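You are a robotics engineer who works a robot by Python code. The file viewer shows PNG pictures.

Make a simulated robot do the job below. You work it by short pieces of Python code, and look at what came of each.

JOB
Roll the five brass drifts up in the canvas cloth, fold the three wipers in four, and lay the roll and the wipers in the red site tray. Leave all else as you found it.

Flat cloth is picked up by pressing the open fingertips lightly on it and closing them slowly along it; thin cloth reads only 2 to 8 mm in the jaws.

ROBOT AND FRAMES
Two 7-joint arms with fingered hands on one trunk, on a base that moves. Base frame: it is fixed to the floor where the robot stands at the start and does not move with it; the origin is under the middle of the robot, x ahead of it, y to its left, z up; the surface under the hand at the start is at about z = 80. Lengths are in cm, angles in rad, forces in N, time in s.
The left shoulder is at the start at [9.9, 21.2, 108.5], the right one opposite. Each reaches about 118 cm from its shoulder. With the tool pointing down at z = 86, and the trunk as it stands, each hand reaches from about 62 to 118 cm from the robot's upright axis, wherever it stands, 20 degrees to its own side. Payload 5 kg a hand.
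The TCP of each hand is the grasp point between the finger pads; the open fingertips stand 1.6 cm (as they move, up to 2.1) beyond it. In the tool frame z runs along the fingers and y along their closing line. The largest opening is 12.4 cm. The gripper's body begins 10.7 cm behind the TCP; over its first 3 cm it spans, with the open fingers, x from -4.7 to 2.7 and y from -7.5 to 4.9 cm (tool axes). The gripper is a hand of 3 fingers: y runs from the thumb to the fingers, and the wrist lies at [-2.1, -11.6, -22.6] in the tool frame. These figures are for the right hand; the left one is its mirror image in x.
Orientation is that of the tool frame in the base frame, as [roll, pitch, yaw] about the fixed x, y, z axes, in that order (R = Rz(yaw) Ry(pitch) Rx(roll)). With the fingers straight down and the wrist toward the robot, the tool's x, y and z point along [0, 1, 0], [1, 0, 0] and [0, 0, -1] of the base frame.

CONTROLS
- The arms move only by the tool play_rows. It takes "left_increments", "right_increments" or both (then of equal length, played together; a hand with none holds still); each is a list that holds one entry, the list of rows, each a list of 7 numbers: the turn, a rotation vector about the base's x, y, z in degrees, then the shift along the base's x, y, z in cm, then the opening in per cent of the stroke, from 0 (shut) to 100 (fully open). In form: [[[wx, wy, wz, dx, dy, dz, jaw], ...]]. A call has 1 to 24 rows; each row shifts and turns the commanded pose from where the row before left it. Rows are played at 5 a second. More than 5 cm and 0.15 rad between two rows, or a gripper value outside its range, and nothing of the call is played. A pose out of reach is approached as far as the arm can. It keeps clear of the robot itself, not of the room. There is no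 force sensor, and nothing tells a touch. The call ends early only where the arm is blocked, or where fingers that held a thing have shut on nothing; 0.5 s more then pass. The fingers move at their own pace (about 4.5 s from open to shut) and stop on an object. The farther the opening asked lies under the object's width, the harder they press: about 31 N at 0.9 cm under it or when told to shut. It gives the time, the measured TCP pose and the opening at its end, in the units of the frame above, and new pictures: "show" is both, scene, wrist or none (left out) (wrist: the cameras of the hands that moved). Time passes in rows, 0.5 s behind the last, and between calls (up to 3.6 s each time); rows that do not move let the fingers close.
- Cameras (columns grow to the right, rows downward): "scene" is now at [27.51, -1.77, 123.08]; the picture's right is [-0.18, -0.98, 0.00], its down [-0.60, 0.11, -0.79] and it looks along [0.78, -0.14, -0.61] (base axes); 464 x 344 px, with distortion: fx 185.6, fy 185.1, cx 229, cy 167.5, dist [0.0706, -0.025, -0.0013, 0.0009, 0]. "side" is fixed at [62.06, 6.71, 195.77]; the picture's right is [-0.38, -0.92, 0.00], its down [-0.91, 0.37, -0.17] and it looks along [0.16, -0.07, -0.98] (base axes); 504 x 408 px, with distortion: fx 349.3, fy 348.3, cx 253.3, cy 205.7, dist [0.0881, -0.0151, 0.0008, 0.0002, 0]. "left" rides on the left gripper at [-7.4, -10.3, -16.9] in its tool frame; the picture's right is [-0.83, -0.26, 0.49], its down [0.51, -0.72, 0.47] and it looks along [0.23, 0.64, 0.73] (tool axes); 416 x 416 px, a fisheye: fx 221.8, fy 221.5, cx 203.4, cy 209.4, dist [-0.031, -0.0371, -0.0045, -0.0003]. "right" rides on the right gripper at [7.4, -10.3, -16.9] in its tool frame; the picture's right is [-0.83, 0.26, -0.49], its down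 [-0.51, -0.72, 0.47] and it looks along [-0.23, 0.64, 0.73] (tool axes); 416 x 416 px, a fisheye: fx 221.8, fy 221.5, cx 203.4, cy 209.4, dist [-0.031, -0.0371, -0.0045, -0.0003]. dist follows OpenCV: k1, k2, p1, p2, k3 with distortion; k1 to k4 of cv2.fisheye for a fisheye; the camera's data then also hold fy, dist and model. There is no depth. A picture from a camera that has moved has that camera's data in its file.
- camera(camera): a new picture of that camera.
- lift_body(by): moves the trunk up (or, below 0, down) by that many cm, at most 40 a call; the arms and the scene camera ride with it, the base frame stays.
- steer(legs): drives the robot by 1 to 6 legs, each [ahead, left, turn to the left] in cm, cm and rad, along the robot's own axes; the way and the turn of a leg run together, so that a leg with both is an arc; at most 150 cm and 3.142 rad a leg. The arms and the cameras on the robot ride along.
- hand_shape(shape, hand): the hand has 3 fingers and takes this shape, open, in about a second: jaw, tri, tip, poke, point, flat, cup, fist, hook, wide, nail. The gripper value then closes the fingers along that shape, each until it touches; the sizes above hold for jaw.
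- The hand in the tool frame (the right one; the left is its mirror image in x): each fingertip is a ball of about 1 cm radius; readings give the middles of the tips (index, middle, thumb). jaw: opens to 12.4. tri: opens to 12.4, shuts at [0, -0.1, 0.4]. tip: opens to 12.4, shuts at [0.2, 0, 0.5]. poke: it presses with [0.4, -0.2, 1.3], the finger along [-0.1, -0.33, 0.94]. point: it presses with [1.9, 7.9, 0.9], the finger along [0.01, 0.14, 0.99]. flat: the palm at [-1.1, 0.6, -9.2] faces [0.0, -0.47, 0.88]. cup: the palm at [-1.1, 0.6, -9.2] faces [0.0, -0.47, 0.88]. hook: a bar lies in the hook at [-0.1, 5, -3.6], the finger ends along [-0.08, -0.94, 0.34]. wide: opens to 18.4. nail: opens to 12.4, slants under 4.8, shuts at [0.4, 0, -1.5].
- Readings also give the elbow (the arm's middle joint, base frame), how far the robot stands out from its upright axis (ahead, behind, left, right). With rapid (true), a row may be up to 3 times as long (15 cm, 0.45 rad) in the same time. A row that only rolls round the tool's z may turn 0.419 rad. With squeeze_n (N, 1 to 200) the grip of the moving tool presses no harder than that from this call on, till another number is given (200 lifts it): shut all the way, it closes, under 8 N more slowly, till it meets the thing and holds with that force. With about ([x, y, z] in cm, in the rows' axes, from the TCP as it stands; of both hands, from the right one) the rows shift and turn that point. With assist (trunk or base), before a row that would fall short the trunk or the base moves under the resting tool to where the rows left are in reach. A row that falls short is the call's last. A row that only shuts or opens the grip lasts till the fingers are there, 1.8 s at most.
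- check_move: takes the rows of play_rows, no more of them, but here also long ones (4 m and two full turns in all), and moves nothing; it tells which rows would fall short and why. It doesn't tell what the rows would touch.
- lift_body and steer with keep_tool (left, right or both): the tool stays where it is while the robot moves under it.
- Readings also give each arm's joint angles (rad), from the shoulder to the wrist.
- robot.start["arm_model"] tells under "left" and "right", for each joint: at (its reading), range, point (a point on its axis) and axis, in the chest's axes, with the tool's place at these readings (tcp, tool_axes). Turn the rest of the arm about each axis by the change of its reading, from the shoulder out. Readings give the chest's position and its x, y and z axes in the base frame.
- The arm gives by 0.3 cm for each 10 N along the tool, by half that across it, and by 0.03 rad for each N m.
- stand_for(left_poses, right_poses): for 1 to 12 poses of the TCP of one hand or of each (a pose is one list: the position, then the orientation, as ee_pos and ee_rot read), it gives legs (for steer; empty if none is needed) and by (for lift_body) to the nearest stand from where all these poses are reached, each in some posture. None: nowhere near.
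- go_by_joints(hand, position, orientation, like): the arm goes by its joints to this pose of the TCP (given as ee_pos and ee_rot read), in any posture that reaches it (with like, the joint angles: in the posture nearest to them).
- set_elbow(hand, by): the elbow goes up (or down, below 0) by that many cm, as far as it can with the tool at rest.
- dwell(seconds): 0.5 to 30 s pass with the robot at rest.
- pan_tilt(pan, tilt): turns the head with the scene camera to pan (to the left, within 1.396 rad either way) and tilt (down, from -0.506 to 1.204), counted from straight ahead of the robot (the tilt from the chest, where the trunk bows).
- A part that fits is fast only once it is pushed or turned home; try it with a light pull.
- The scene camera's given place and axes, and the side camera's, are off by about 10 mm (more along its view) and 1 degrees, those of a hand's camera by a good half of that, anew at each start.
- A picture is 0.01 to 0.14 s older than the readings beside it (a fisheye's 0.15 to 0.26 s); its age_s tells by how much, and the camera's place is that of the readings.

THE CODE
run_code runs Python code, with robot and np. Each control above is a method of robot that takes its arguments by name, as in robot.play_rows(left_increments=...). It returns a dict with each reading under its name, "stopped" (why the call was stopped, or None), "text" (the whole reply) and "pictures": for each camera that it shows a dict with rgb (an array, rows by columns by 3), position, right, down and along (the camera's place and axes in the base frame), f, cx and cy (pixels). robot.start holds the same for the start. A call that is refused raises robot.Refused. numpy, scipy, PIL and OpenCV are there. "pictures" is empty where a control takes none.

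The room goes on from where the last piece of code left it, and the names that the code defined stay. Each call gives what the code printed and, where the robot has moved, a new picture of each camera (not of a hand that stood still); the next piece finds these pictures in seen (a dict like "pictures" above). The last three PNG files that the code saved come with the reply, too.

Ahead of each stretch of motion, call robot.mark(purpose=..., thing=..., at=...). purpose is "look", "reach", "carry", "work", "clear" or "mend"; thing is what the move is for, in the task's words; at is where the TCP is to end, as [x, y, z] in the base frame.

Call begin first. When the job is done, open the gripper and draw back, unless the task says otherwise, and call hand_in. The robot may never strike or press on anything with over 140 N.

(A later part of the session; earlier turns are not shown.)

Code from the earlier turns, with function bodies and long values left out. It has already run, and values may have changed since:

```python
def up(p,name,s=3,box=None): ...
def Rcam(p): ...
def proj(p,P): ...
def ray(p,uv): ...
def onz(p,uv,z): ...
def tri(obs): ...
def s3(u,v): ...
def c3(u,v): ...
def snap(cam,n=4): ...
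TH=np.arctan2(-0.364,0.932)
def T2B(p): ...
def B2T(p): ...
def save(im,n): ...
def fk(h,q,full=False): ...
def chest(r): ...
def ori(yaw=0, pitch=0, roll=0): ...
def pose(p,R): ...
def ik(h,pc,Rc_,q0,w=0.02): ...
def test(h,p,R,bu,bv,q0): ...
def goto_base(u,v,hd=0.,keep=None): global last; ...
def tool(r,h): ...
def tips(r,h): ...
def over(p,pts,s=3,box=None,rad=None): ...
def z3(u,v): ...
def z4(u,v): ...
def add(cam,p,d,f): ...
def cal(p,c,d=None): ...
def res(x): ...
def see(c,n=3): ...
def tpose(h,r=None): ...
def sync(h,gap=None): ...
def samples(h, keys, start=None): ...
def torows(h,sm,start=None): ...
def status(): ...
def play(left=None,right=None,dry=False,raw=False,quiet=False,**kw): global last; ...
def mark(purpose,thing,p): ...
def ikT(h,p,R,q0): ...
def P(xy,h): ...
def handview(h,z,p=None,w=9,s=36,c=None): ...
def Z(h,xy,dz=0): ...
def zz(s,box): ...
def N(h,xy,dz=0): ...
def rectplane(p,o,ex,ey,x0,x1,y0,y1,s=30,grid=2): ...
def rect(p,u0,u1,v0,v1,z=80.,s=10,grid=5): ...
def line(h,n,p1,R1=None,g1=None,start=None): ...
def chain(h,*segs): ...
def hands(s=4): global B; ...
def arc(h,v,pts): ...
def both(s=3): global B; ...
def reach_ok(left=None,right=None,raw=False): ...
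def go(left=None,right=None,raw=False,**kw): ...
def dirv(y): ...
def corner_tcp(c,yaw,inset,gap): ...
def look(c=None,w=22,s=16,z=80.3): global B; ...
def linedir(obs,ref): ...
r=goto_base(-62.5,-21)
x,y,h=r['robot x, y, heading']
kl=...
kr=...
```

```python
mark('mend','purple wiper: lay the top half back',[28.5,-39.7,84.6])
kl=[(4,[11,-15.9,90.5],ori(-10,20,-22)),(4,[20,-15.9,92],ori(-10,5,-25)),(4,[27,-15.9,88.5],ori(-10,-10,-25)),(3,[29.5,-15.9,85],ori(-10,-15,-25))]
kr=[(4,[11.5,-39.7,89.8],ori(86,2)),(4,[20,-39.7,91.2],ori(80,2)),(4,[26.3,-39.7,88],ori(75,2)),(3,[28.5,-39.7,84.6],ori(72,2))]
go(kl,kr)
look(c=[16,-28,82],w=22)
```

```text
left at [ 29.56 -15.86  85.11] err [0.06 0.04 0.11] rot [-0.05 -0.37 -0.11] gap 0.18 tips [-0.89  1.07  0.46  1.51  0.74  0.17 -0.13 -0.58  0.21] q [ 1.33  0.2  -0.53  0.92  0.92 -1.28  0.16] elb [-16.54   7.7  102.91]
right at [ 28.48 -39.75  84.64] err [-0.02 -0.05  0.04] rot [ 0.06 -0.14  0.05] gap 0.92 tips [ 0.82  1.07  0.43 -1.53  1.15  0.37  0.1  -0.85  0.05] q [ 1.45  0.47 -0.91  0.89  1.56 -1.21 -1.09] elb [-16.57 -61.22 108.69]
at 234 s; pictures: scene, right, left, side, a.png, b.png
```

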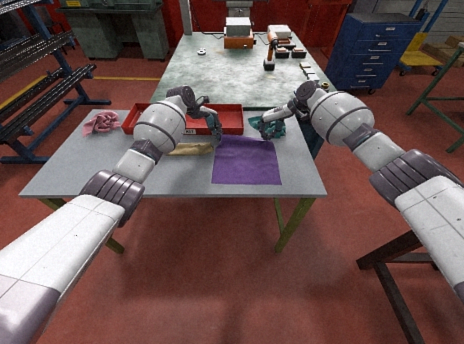

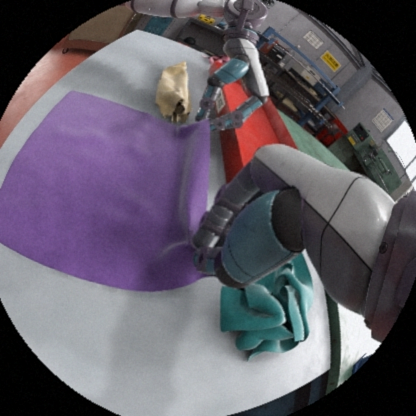

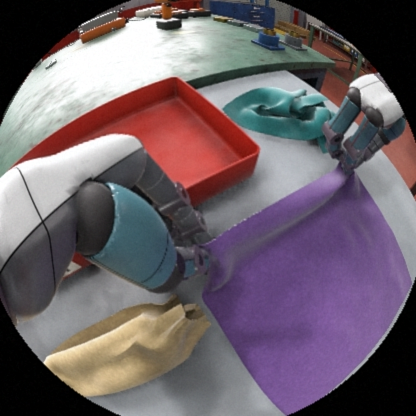

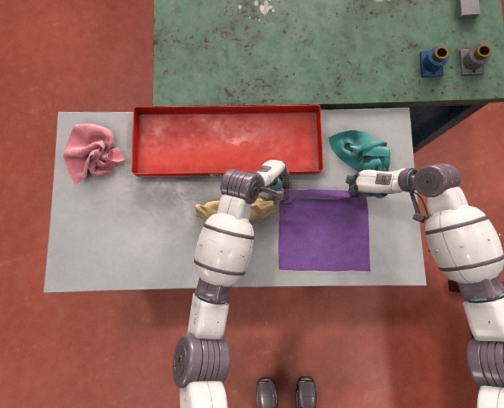

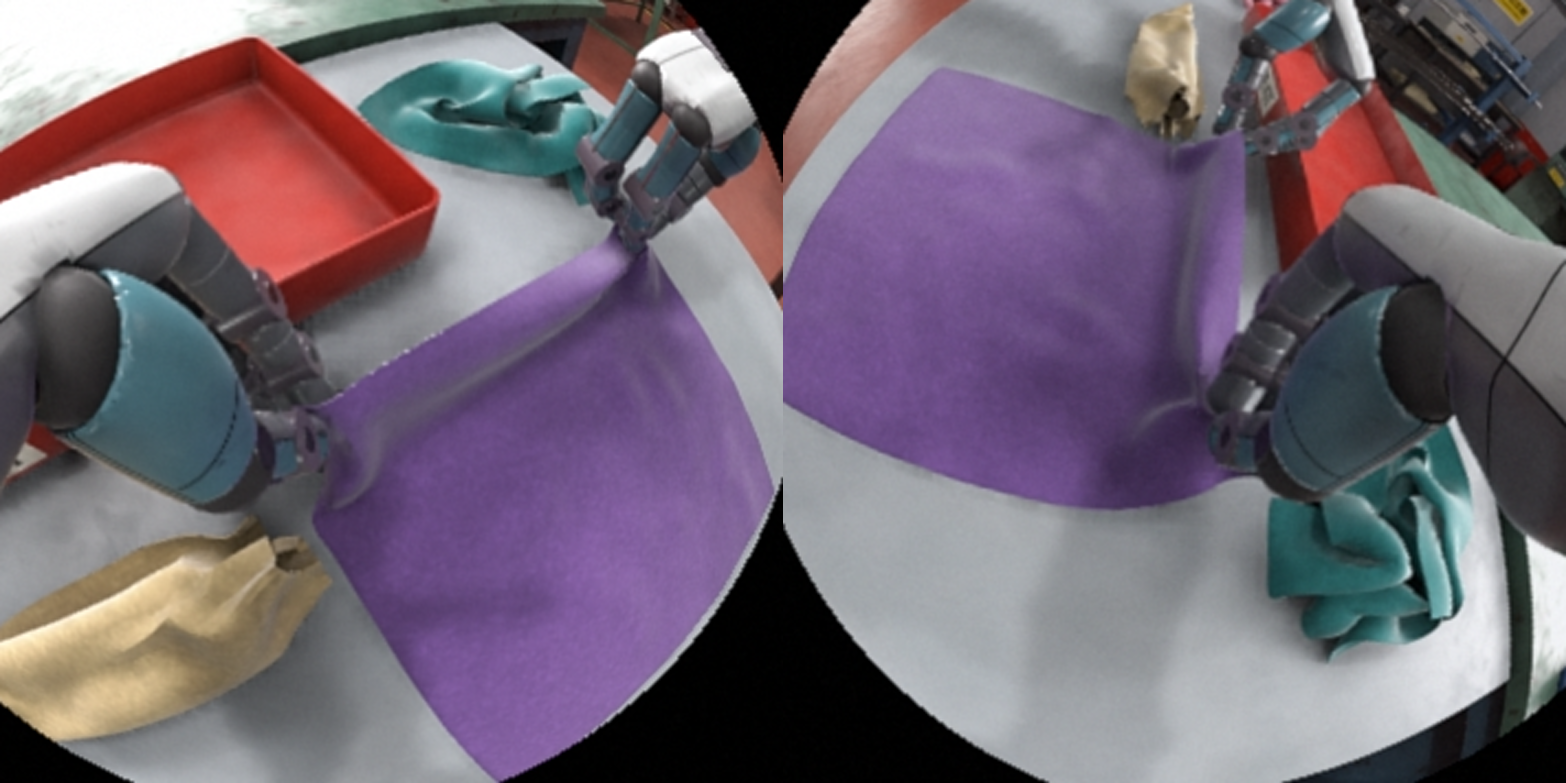

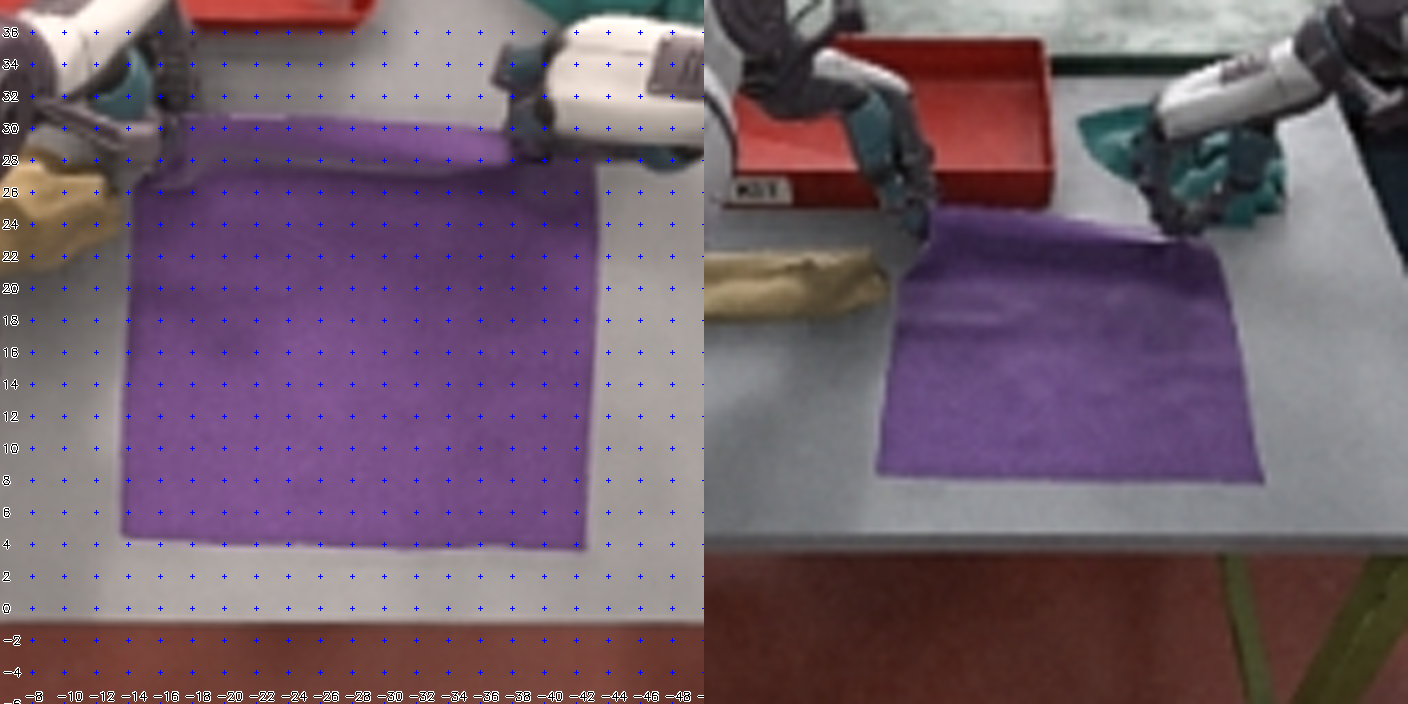

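```python
mark('work','purple wiper: first fold',[6,-39.2,82.6])
kl=[(3,[27,-15.8,88],ori(-10,-8,-25)),(4,[20,-15.6,89.5],ori(-10,5,-25)),(4,[13,-15.4,88.5],ori(-10,17,-22)),(4,[8,-15.2,86],ori(-10,25,-20)),(4,[5.6,-15.1,83.6],ori(-10,28,-20))]
kr=[(3,[26.5,-39.6,87.4],ori(75,2)),(4,[20,-39.5,88.8],ori(80,2)),(4,[13.4,-39.4,87.9],ori(85,2)),(4,[8.6,-39.2,85.6],ori(88,2)),(4,[6.3,-39.1,83.3],ori(90,2))]
go(kl,kr)
look(c=[12,-28,82],w=22)
```

```text
left at [  5.67 -15.06  83.53] err [ 0.07  0.04 -0.07] rot [ 0.02 -0.22  0.14] gap 0.09 tips [-0.9   0.97  0.55  1.63  0.86  0.29  0.02 -0.69  0.24] q [ 0.46  0.39 -0.42  2.06  0.1  -0.8   0.7 ] elb [-50.25  17.08  84.1 ]
right at [  6.39 -39.05  83.31] err [0.09 0.05 0.01] rot [-0.02  0.   -0.07] gap 0.92 tips [ 0.82  1.07  0.43 -1.53  1.15  0.37  0.12 -0.74  0.03] q [ 1.19  0.8  -0.91  1.61  1.63 -1.24 -1.03] elb [-29.26 -74.56 105.11]
at 238 s; pictures: scene, right, left, side, a.png, b.png
```

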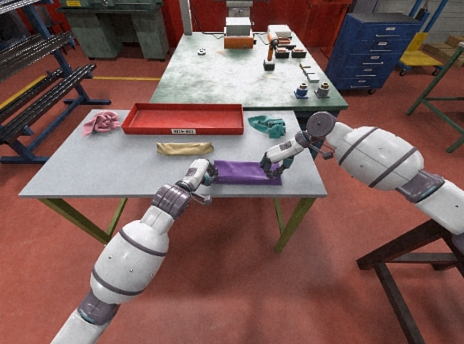

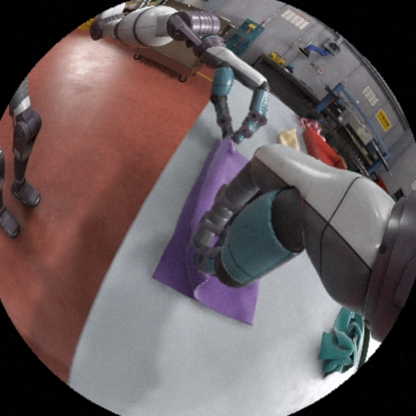

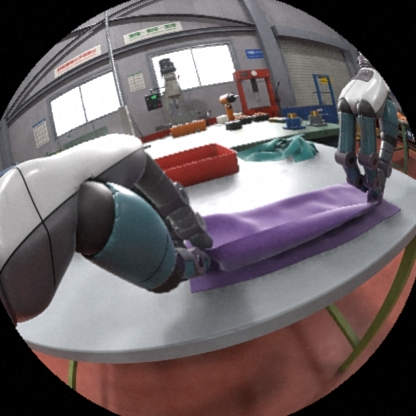

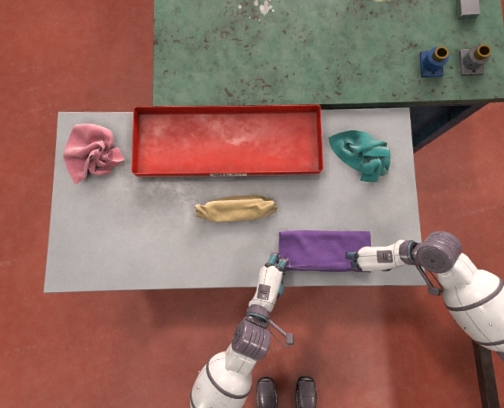

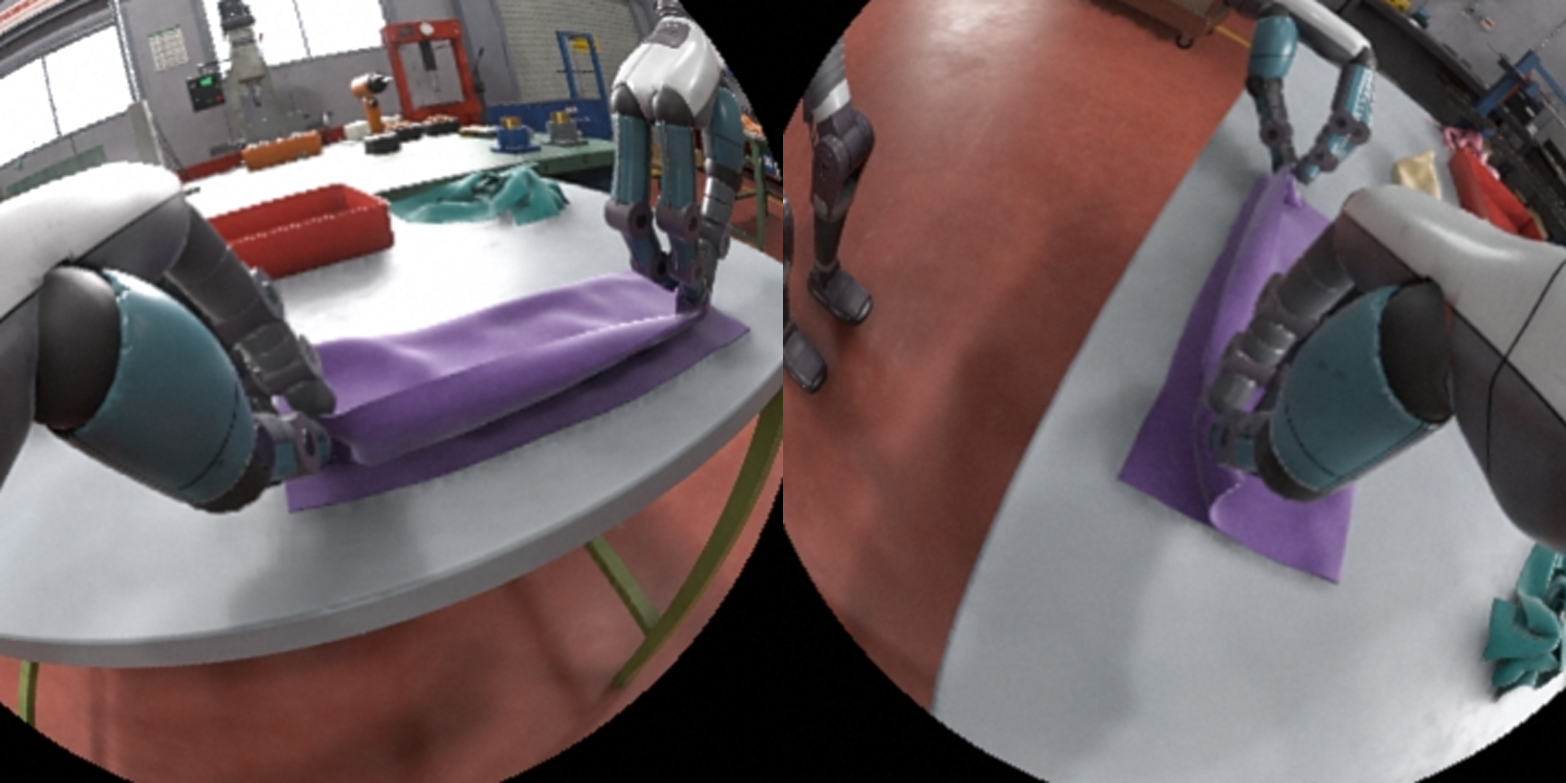

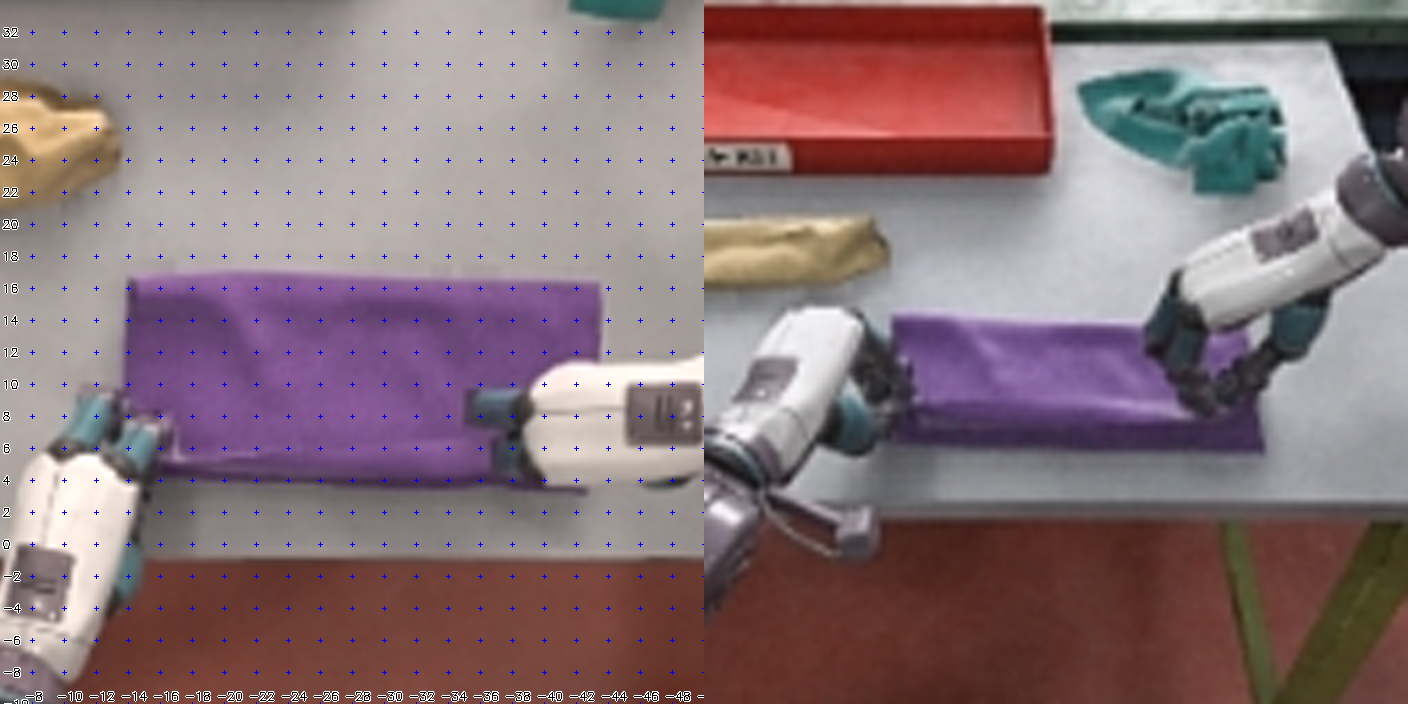

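```python
mark('mend','purple wiper: first fold at the middle',[7.3,-39,82.2])
kl=[(4,[11,-15.4,90],ori(-10,18,-22)),(4,[19,-15.6,93],ori(-10,5,-25)),(3,[23,-15.7,90.8],ori(-10,0,-25)),(4,[17.5,-15.6,90.5],ori(-10,10,-25)),(3,[13,-15.4,87.6],ori(-10,20,-22)),(3,[9,-15.3,84.3],ori(-10,26,-20)),(3,[6.7,-15.2,82.4],ori(-10,28,-20))]
kr=[(4,[11.3,-39.1,89],ori(88,2)),(4,[18.6,-39.3,91.6],ori(84,2)),(3,[22.4,-39.4,89.4],ori(82,2)),(4,[17,-39.3,89.2],ori(85,2)),(3,[12.7,-39.1,86.6],ori(88,2)),(3,[9.3,-39,83.8],ori(90,2)),(3,[7.3,-39,82.3])]
go(kl,kr)
look(c=[12,-28,82],w=22)
```

```text
left at [  6.75 -15.17  82.37] err [ 0.05  0.03 -0.03] rot [0.25 0.07 0.25] gap 0.0 tips [-0.88  0.88  0.63  1.62  0.63  0.36  0.04 -0.74  0.31] q [ 0.48  0.38 -0.42  2.02  0.1  -0.78  0.69] elb [-49.62  16.56  84.01]
right at [  7.36 -38.94  82.31] err [0.06 0.06 0.01] rot [0.21 0.17 0.04] gap 0.92 tips [ 0.82  1.07  0.43 -1.53  1.15  0.37  0.12 -0.74  0.03] q [ 1.19  0.78 -0.92  1.56  1.64 -1.23 -1.06] elb [-28.62 -73.79 104.82]
at 244 s; pictures: scene, right, left, side, a.png, b.png
```

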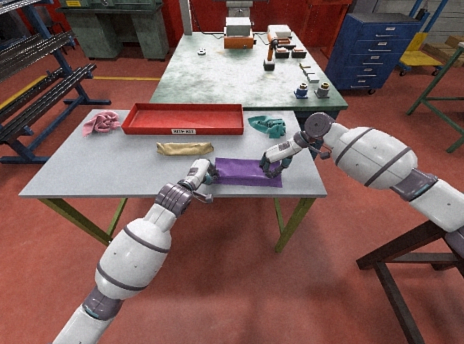

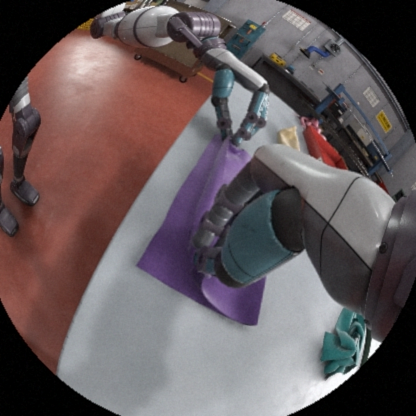

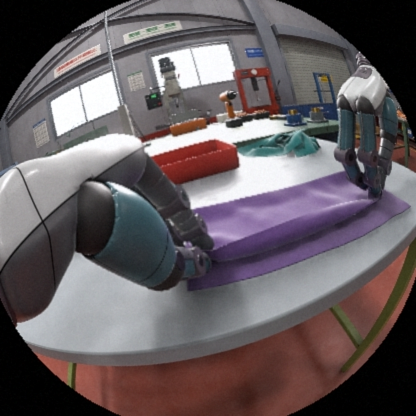

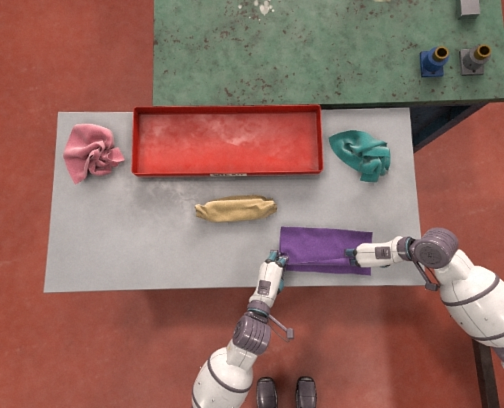

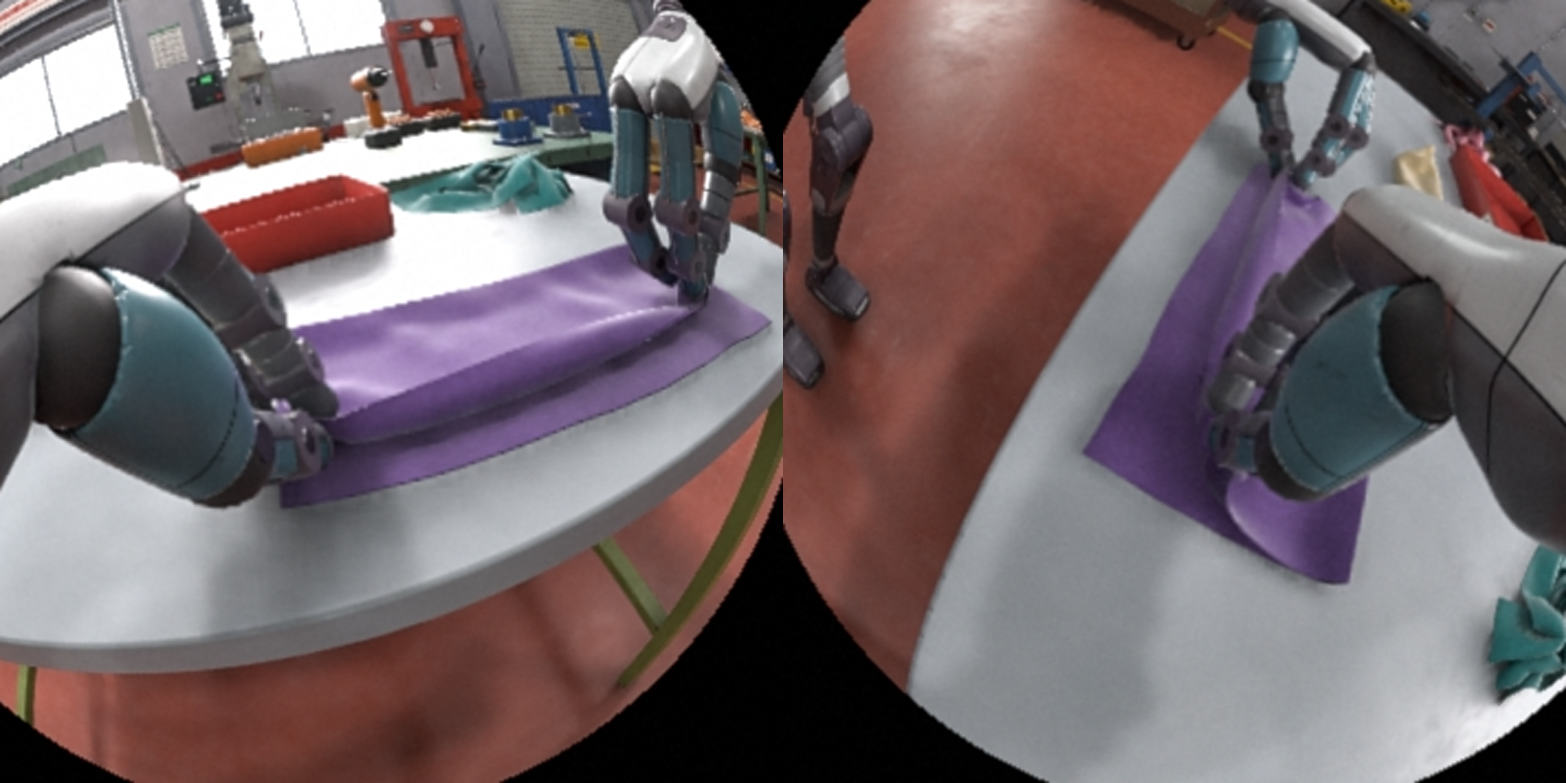

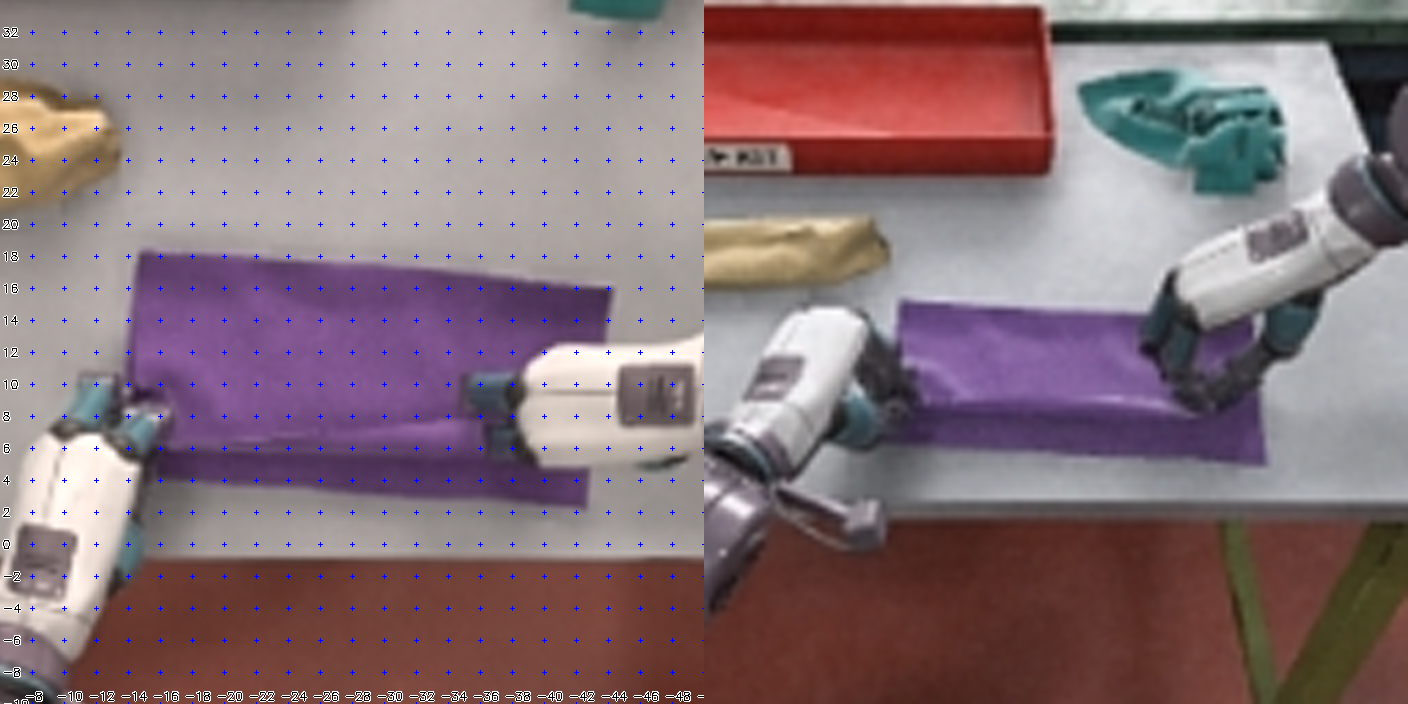

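```python
mark('work','purple wiper: first fold',[4.7,-39,82])
go([(4,[5.2,-15.0,82.2])],[(4,[4.7,-39.0,82.0])],quiet=True)
mark('clear','purple wiper',[3,-41,88])
go(chain('left',(5,[4.4,-14.6,82.9],None,2.4)),chain('right',(5,[4.5,-40.2,82.2],None,3.0)),raw=True,quiet=True)
go([(4,[1.5,-13,86]),(4,[2,-10,91],ori(-20,10,-10))],[(4,[3.5,-41,86]),(4,[5,-45,90])])
look(c=[12,-28,82],w=22)
```

```text
left at [ 2.1  -9.91 90.95] err [ 0.1   0.09 -0.05] rot [0.05 0.04 0.08] gap 2.55 tips [-0.87  2.15  0.4   1.66  2.23  0.45  0.01 -2.45  0.37] q [ 0.74  0.66 -0.48  2.17  0.61 -1.23  0.52] elb [-40.46  28.    92.99]
right at [  5.1  -44.95  90.01] err [0.1  0.05 0.01] rot [0.21 0.29 0.16] gap 2.95 tips [ 0.84  2.48  0.47 -1.64  2.33  0.45  0.03 -2.59  0.33] q [ 1.22  0.92 -0.86  1.67  1.73 -1.31 -1.04] elb [-31.48 -78.53 108.9 ]
at 249 s; pictures: scene, right, left, side, a.png, b.png
```

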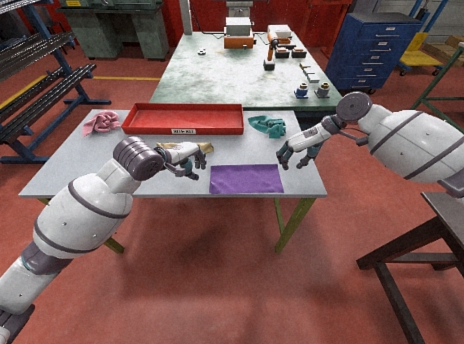

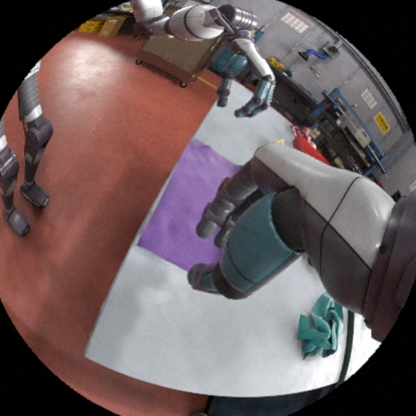

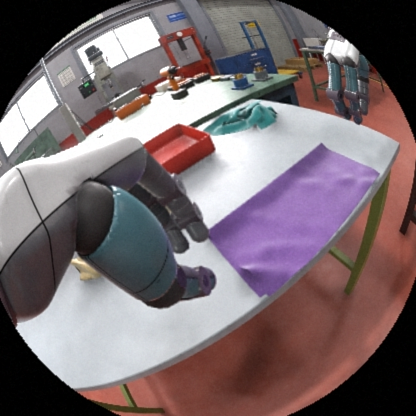

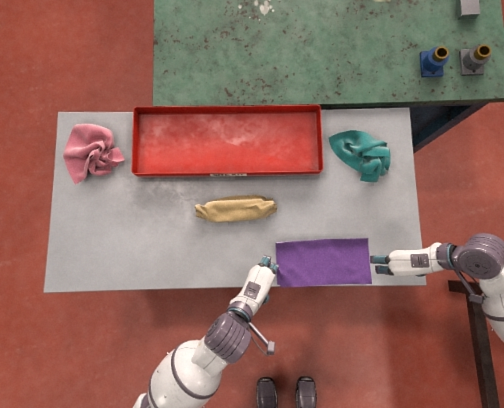

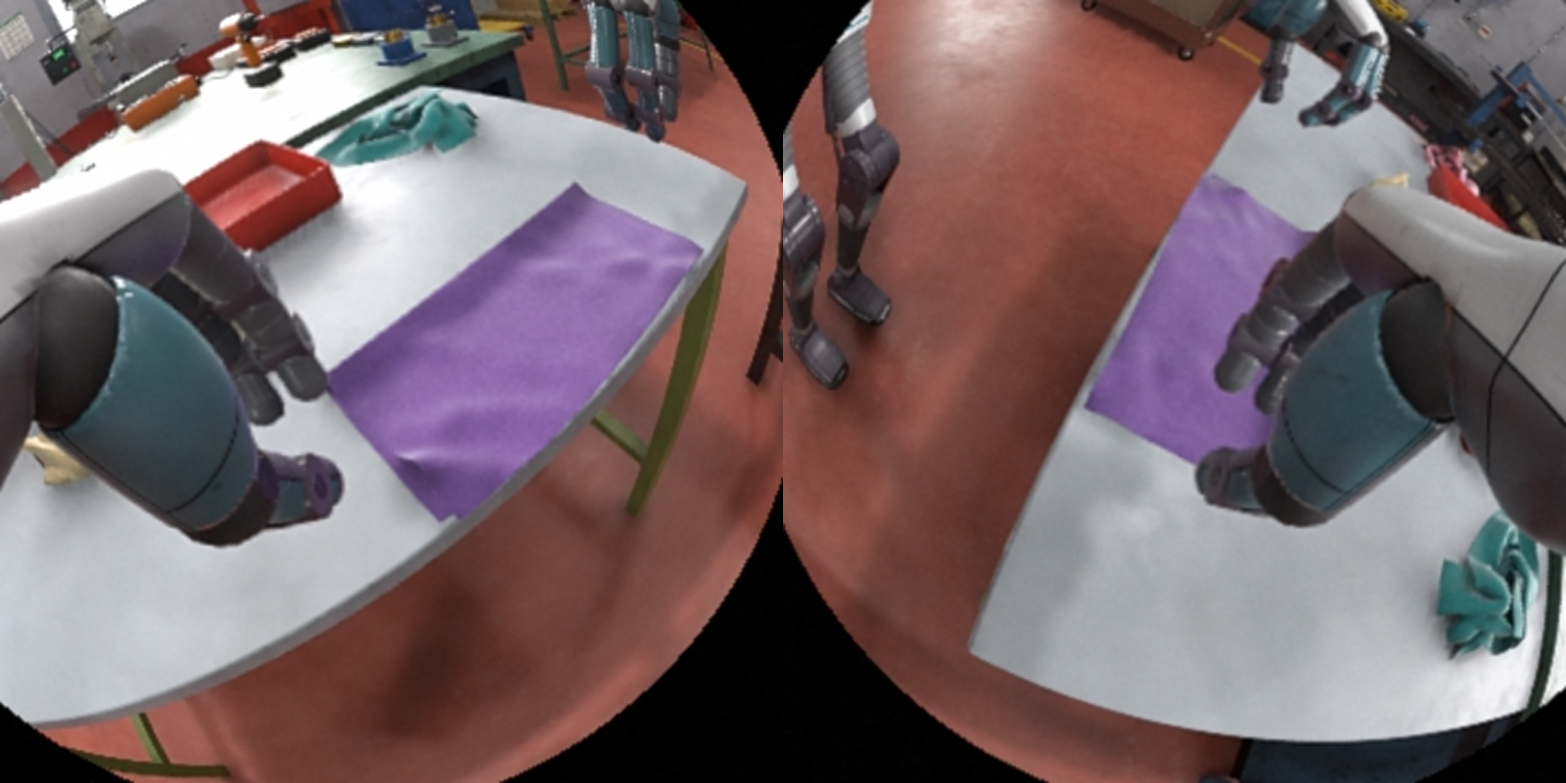

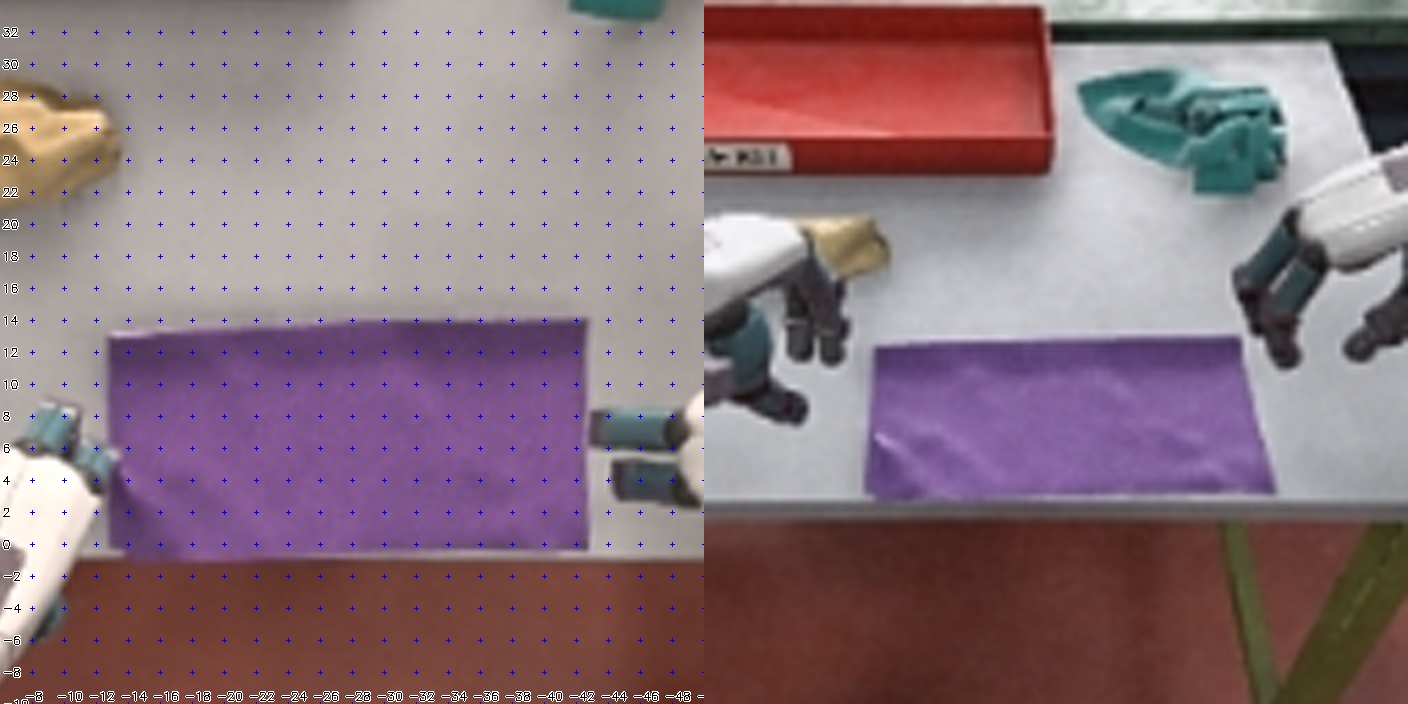

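```python
mark('reach','purple wiper, right end',[6.8,-41.1,81.4])
go(right=[(11,[6.8,-41.1,85],ori(0,1),4.6),(4,[6.8,-41.1,81.45])],left=[(15,[8,4,95],ori(-25,0,0),4.2)])
save(handview('right',80.4,w=10,s=36),'a.png')
```

```text
left at [ 7.98  4.08 94.95] err [-0.02  0.08 -0.05] rot [-0.21 -0.45  0.05] gap 4.05 tips [-0.92  3.03  0.52  1.58  3.03  0.54  0.08 -3.18  0.37] q [ 0.95  0.81 -0.46  1.97  0.9  -1.35  0.21] elb [-36.06  33.82 101.21]
right at [  6.91 -41.04  81.77] err [0.11 0.06 0.32] rot [ 0.11 -0.07  0.15] gap 4.55 tips [ 0.9   3.15  0.42 -1.57  3.35  0.5  -0.01 -3.24  0.36] q [ 0.97  0.82 -0.85  1.98  0.44 -1.27  0.93] elb [-35.28 -75.49 100.59]
at 253 s; pictures: scene, right, left, side, a.png
```

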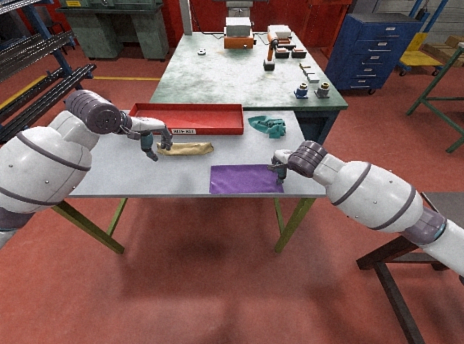

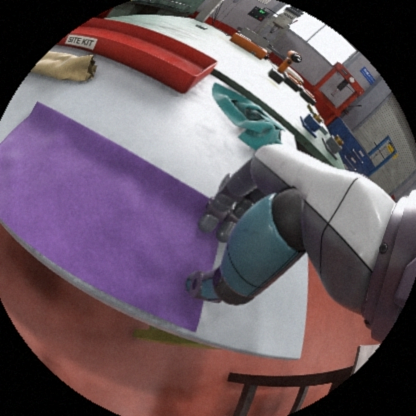

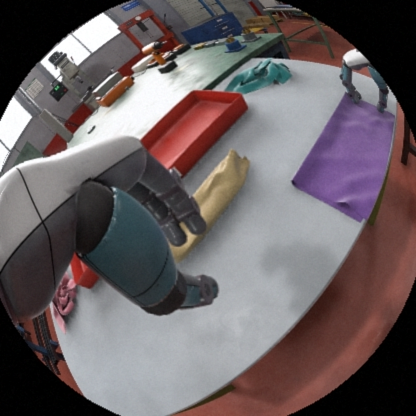

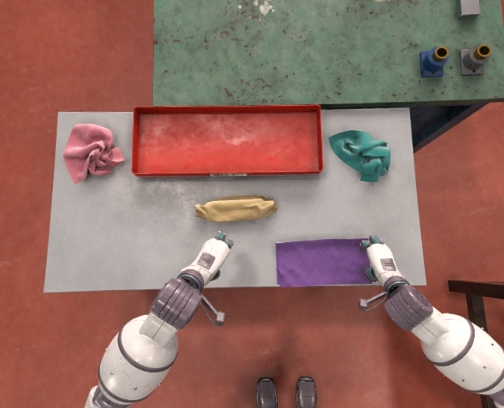

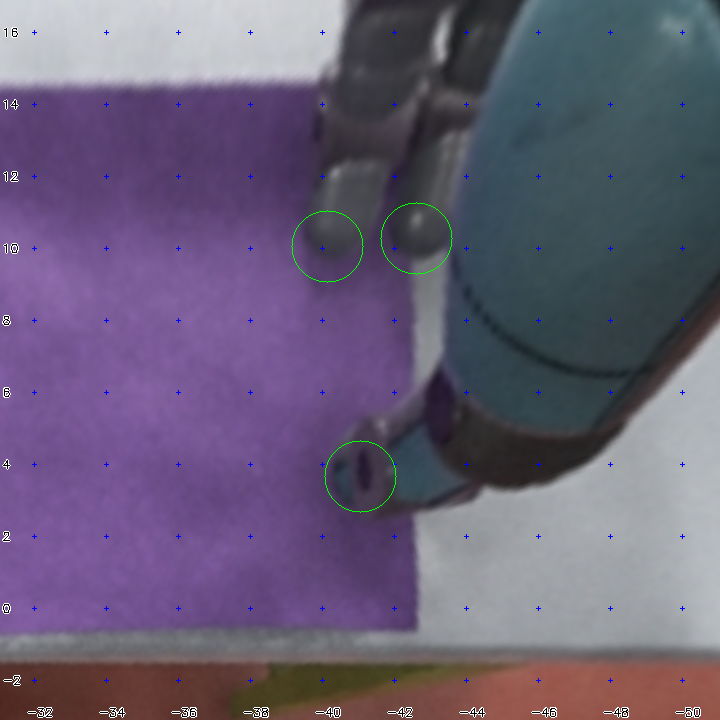

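```python
mark('work','purple wiper: second fold',[6.8,-15,82.2])
play(right=chain('right',(13,[6.8,-41.1,81.3],None,0),(4,None)),raw=True,squeeze_n=18)
go(right=[(7,[6.9,-37,87.2])])
look(c=[8,-30,84],w=18,s=20)
```

```text
left at [ 7.98  4.06 94.97] err [-0.02  0.06 -0.03] rot [-0.21 -0.45  0.11] gap 4.05 tips [-0.92  3.03  0.52  1.58  3.03  0.54  0.08 -3.18  0.37] q [ 0.95  0.81 -0.46  1.97  0.9  -1.35  0.21] elb [-36.08  33.77 101.1 ]
right at [  6.86 -41.01  81.67] err [0.06 0.09 0.37] rot [ 0.23 -0.29  0.15] gap 0.99 tips [ 0.82  1.25  0.37 -1.62  1.26  0.33  0.09 -0.95  0.15] q [ 0.96  0.82 -0.85  1.98  0.43 -1.27  0.93] elb [-35.36 -75.44 100.59]
left at [ 8.05  4.06 94.96] err [ 0.05  0.06 -0.04] rot [-0.16 -0.34  0.11] gap 4.05 tips [-0.92  3.03  0.52  1.58  3.03  0.54  0.08 -3.18  0.37] q [ 0.95  0.81 -0.46  1.97  0.9  -1.35  0.21] elb [-35.96  33.83 101.1 ]
right at [  6.99 -36.96  87.3 ] err [0.09 0.04 0.1 ] rot [ 0.11 -0.29  0.03] gap 0.88 tips [ 0.98  1.23  0.47 -1.59  1.14  0.31  0.11 -0.95  0.22] q [ 1.04  0.76 -0.84  2.04  0.45 -1.42  0.94] elb [-32.1 -73.1 100.5]
at 259 s; pictures: scene, right, side, a.png, b.png
```

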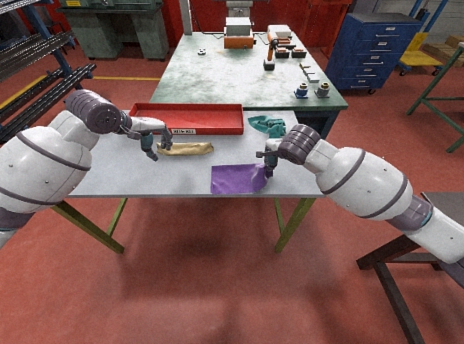

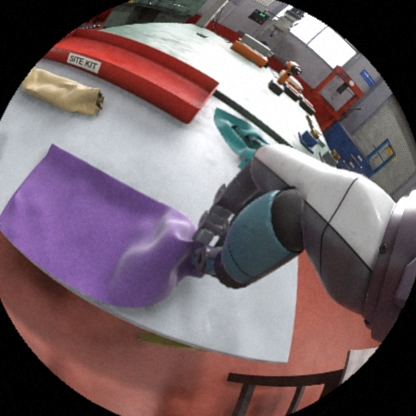

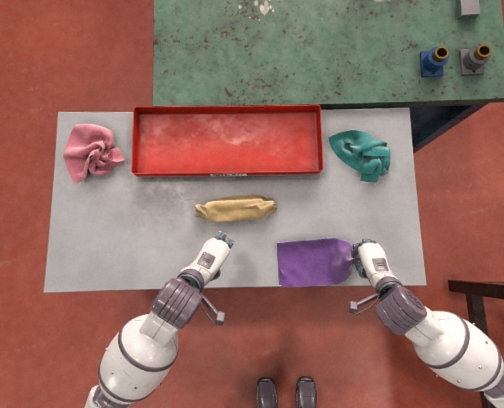

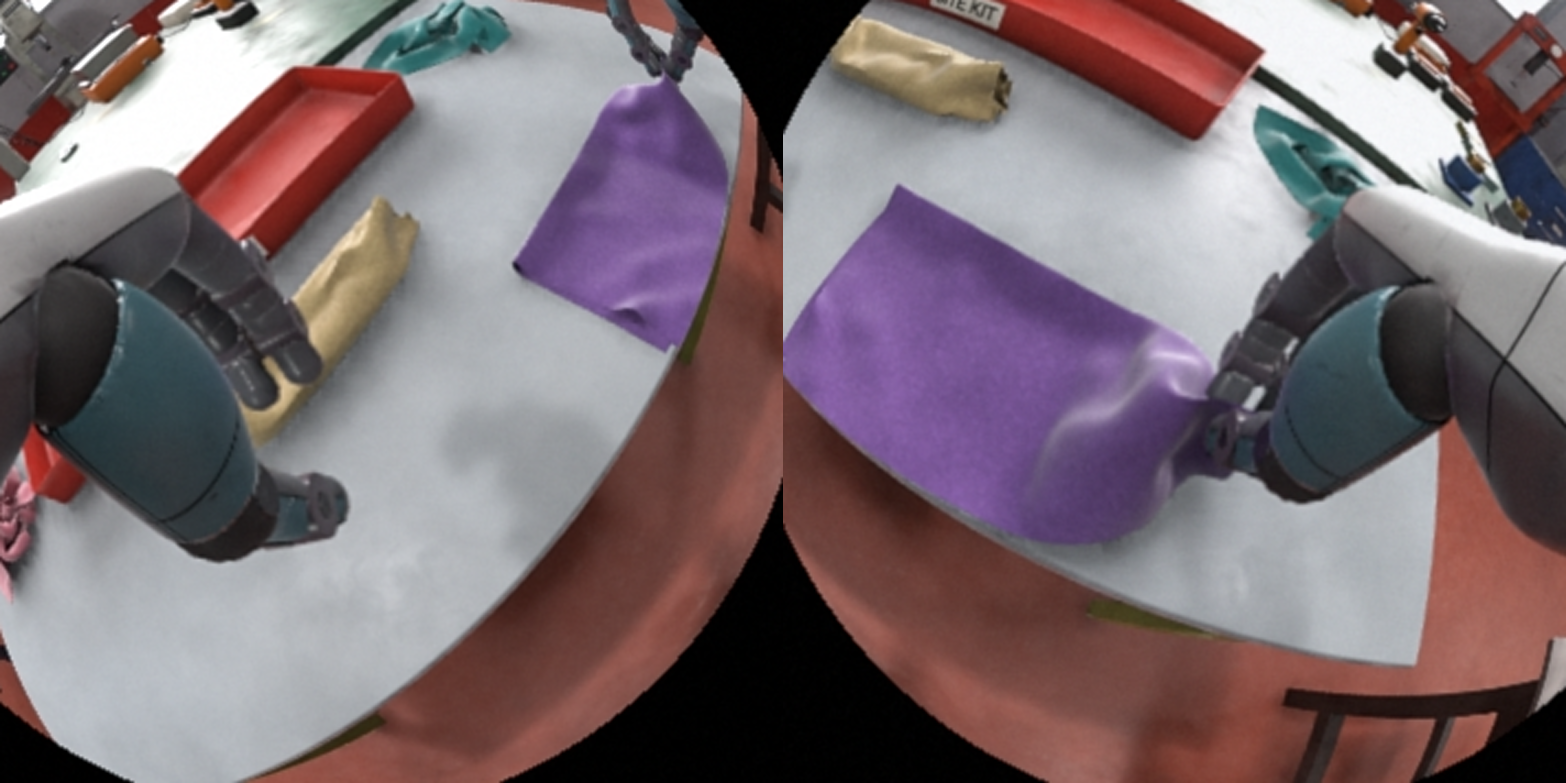

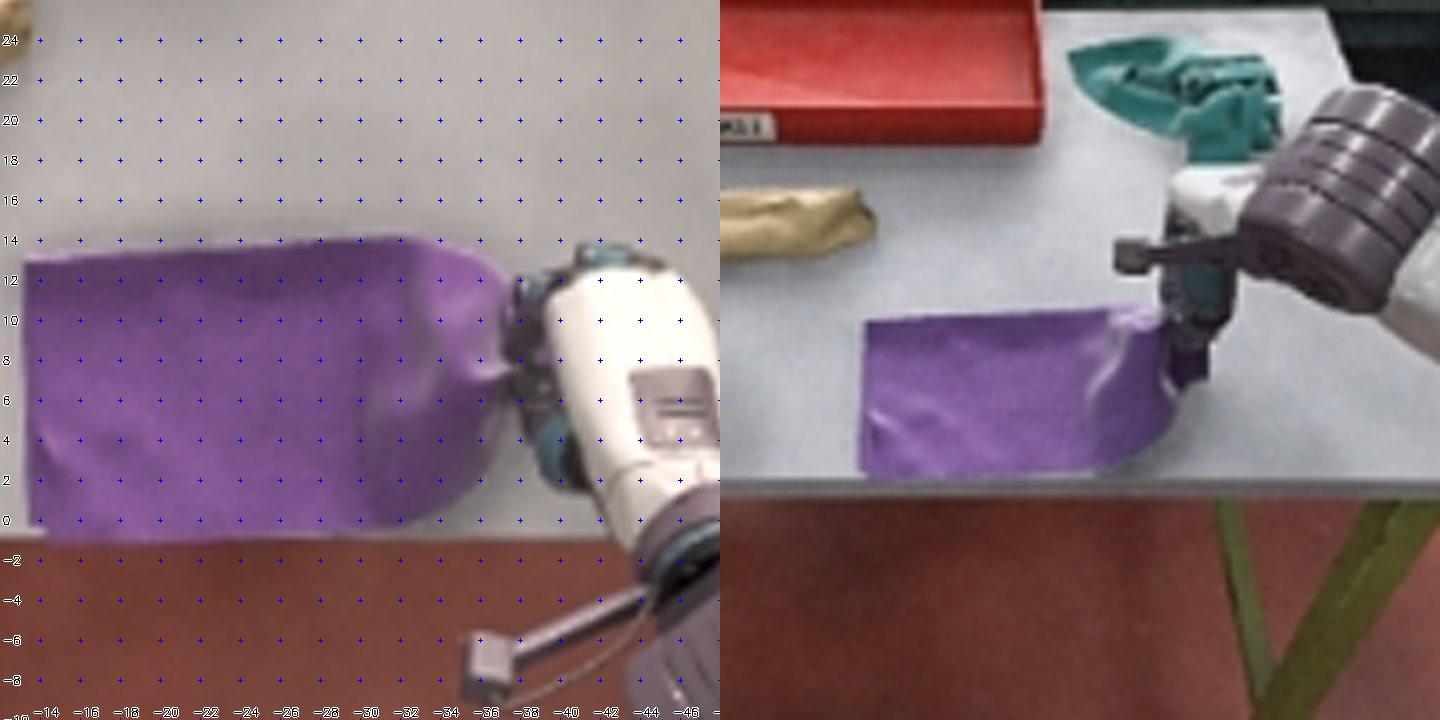

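```python
go(right=[(5,[6.9,-31,91],ori(0,1,-10)),(5,[6.7,-24.5,90.2],ori(0,1,-25)),(5,[6.4,-19.3,86],ori(0,1,-38))])
look(c=[8,-24,84],w=18,s=20)
```

```text
left at [ 8.06  4.04 94.96] err [ 0.06  0.04 -0.04] rot [-0.16 -0.34  0.11] gap 4.05 tips [-0.92  3.03  0.52  1.58  3.03  0.54  0.08 -3.18  0.37] q [ 0.95  0.81 -0.46  1.97  0.9  -1.35  0.21] elb [-36.03  33.8  101.2 ]
right at [  6.56 -19.19  86.02] err [0.16 0.11 0.02] rot [ 0.01 -0.01  0.21] gap 0.88 tips [ 0.98  1.23  0.47 -1.59  1.14  0.31  0.24 -0.79  0.18] q [ 1.36  0.24 -1.37  1.71  0.11 -2.01  0.89] elb [-16.65 -49.98 102.09]
at 262 s; pictures: scene, right, side, a.png, b.png
```

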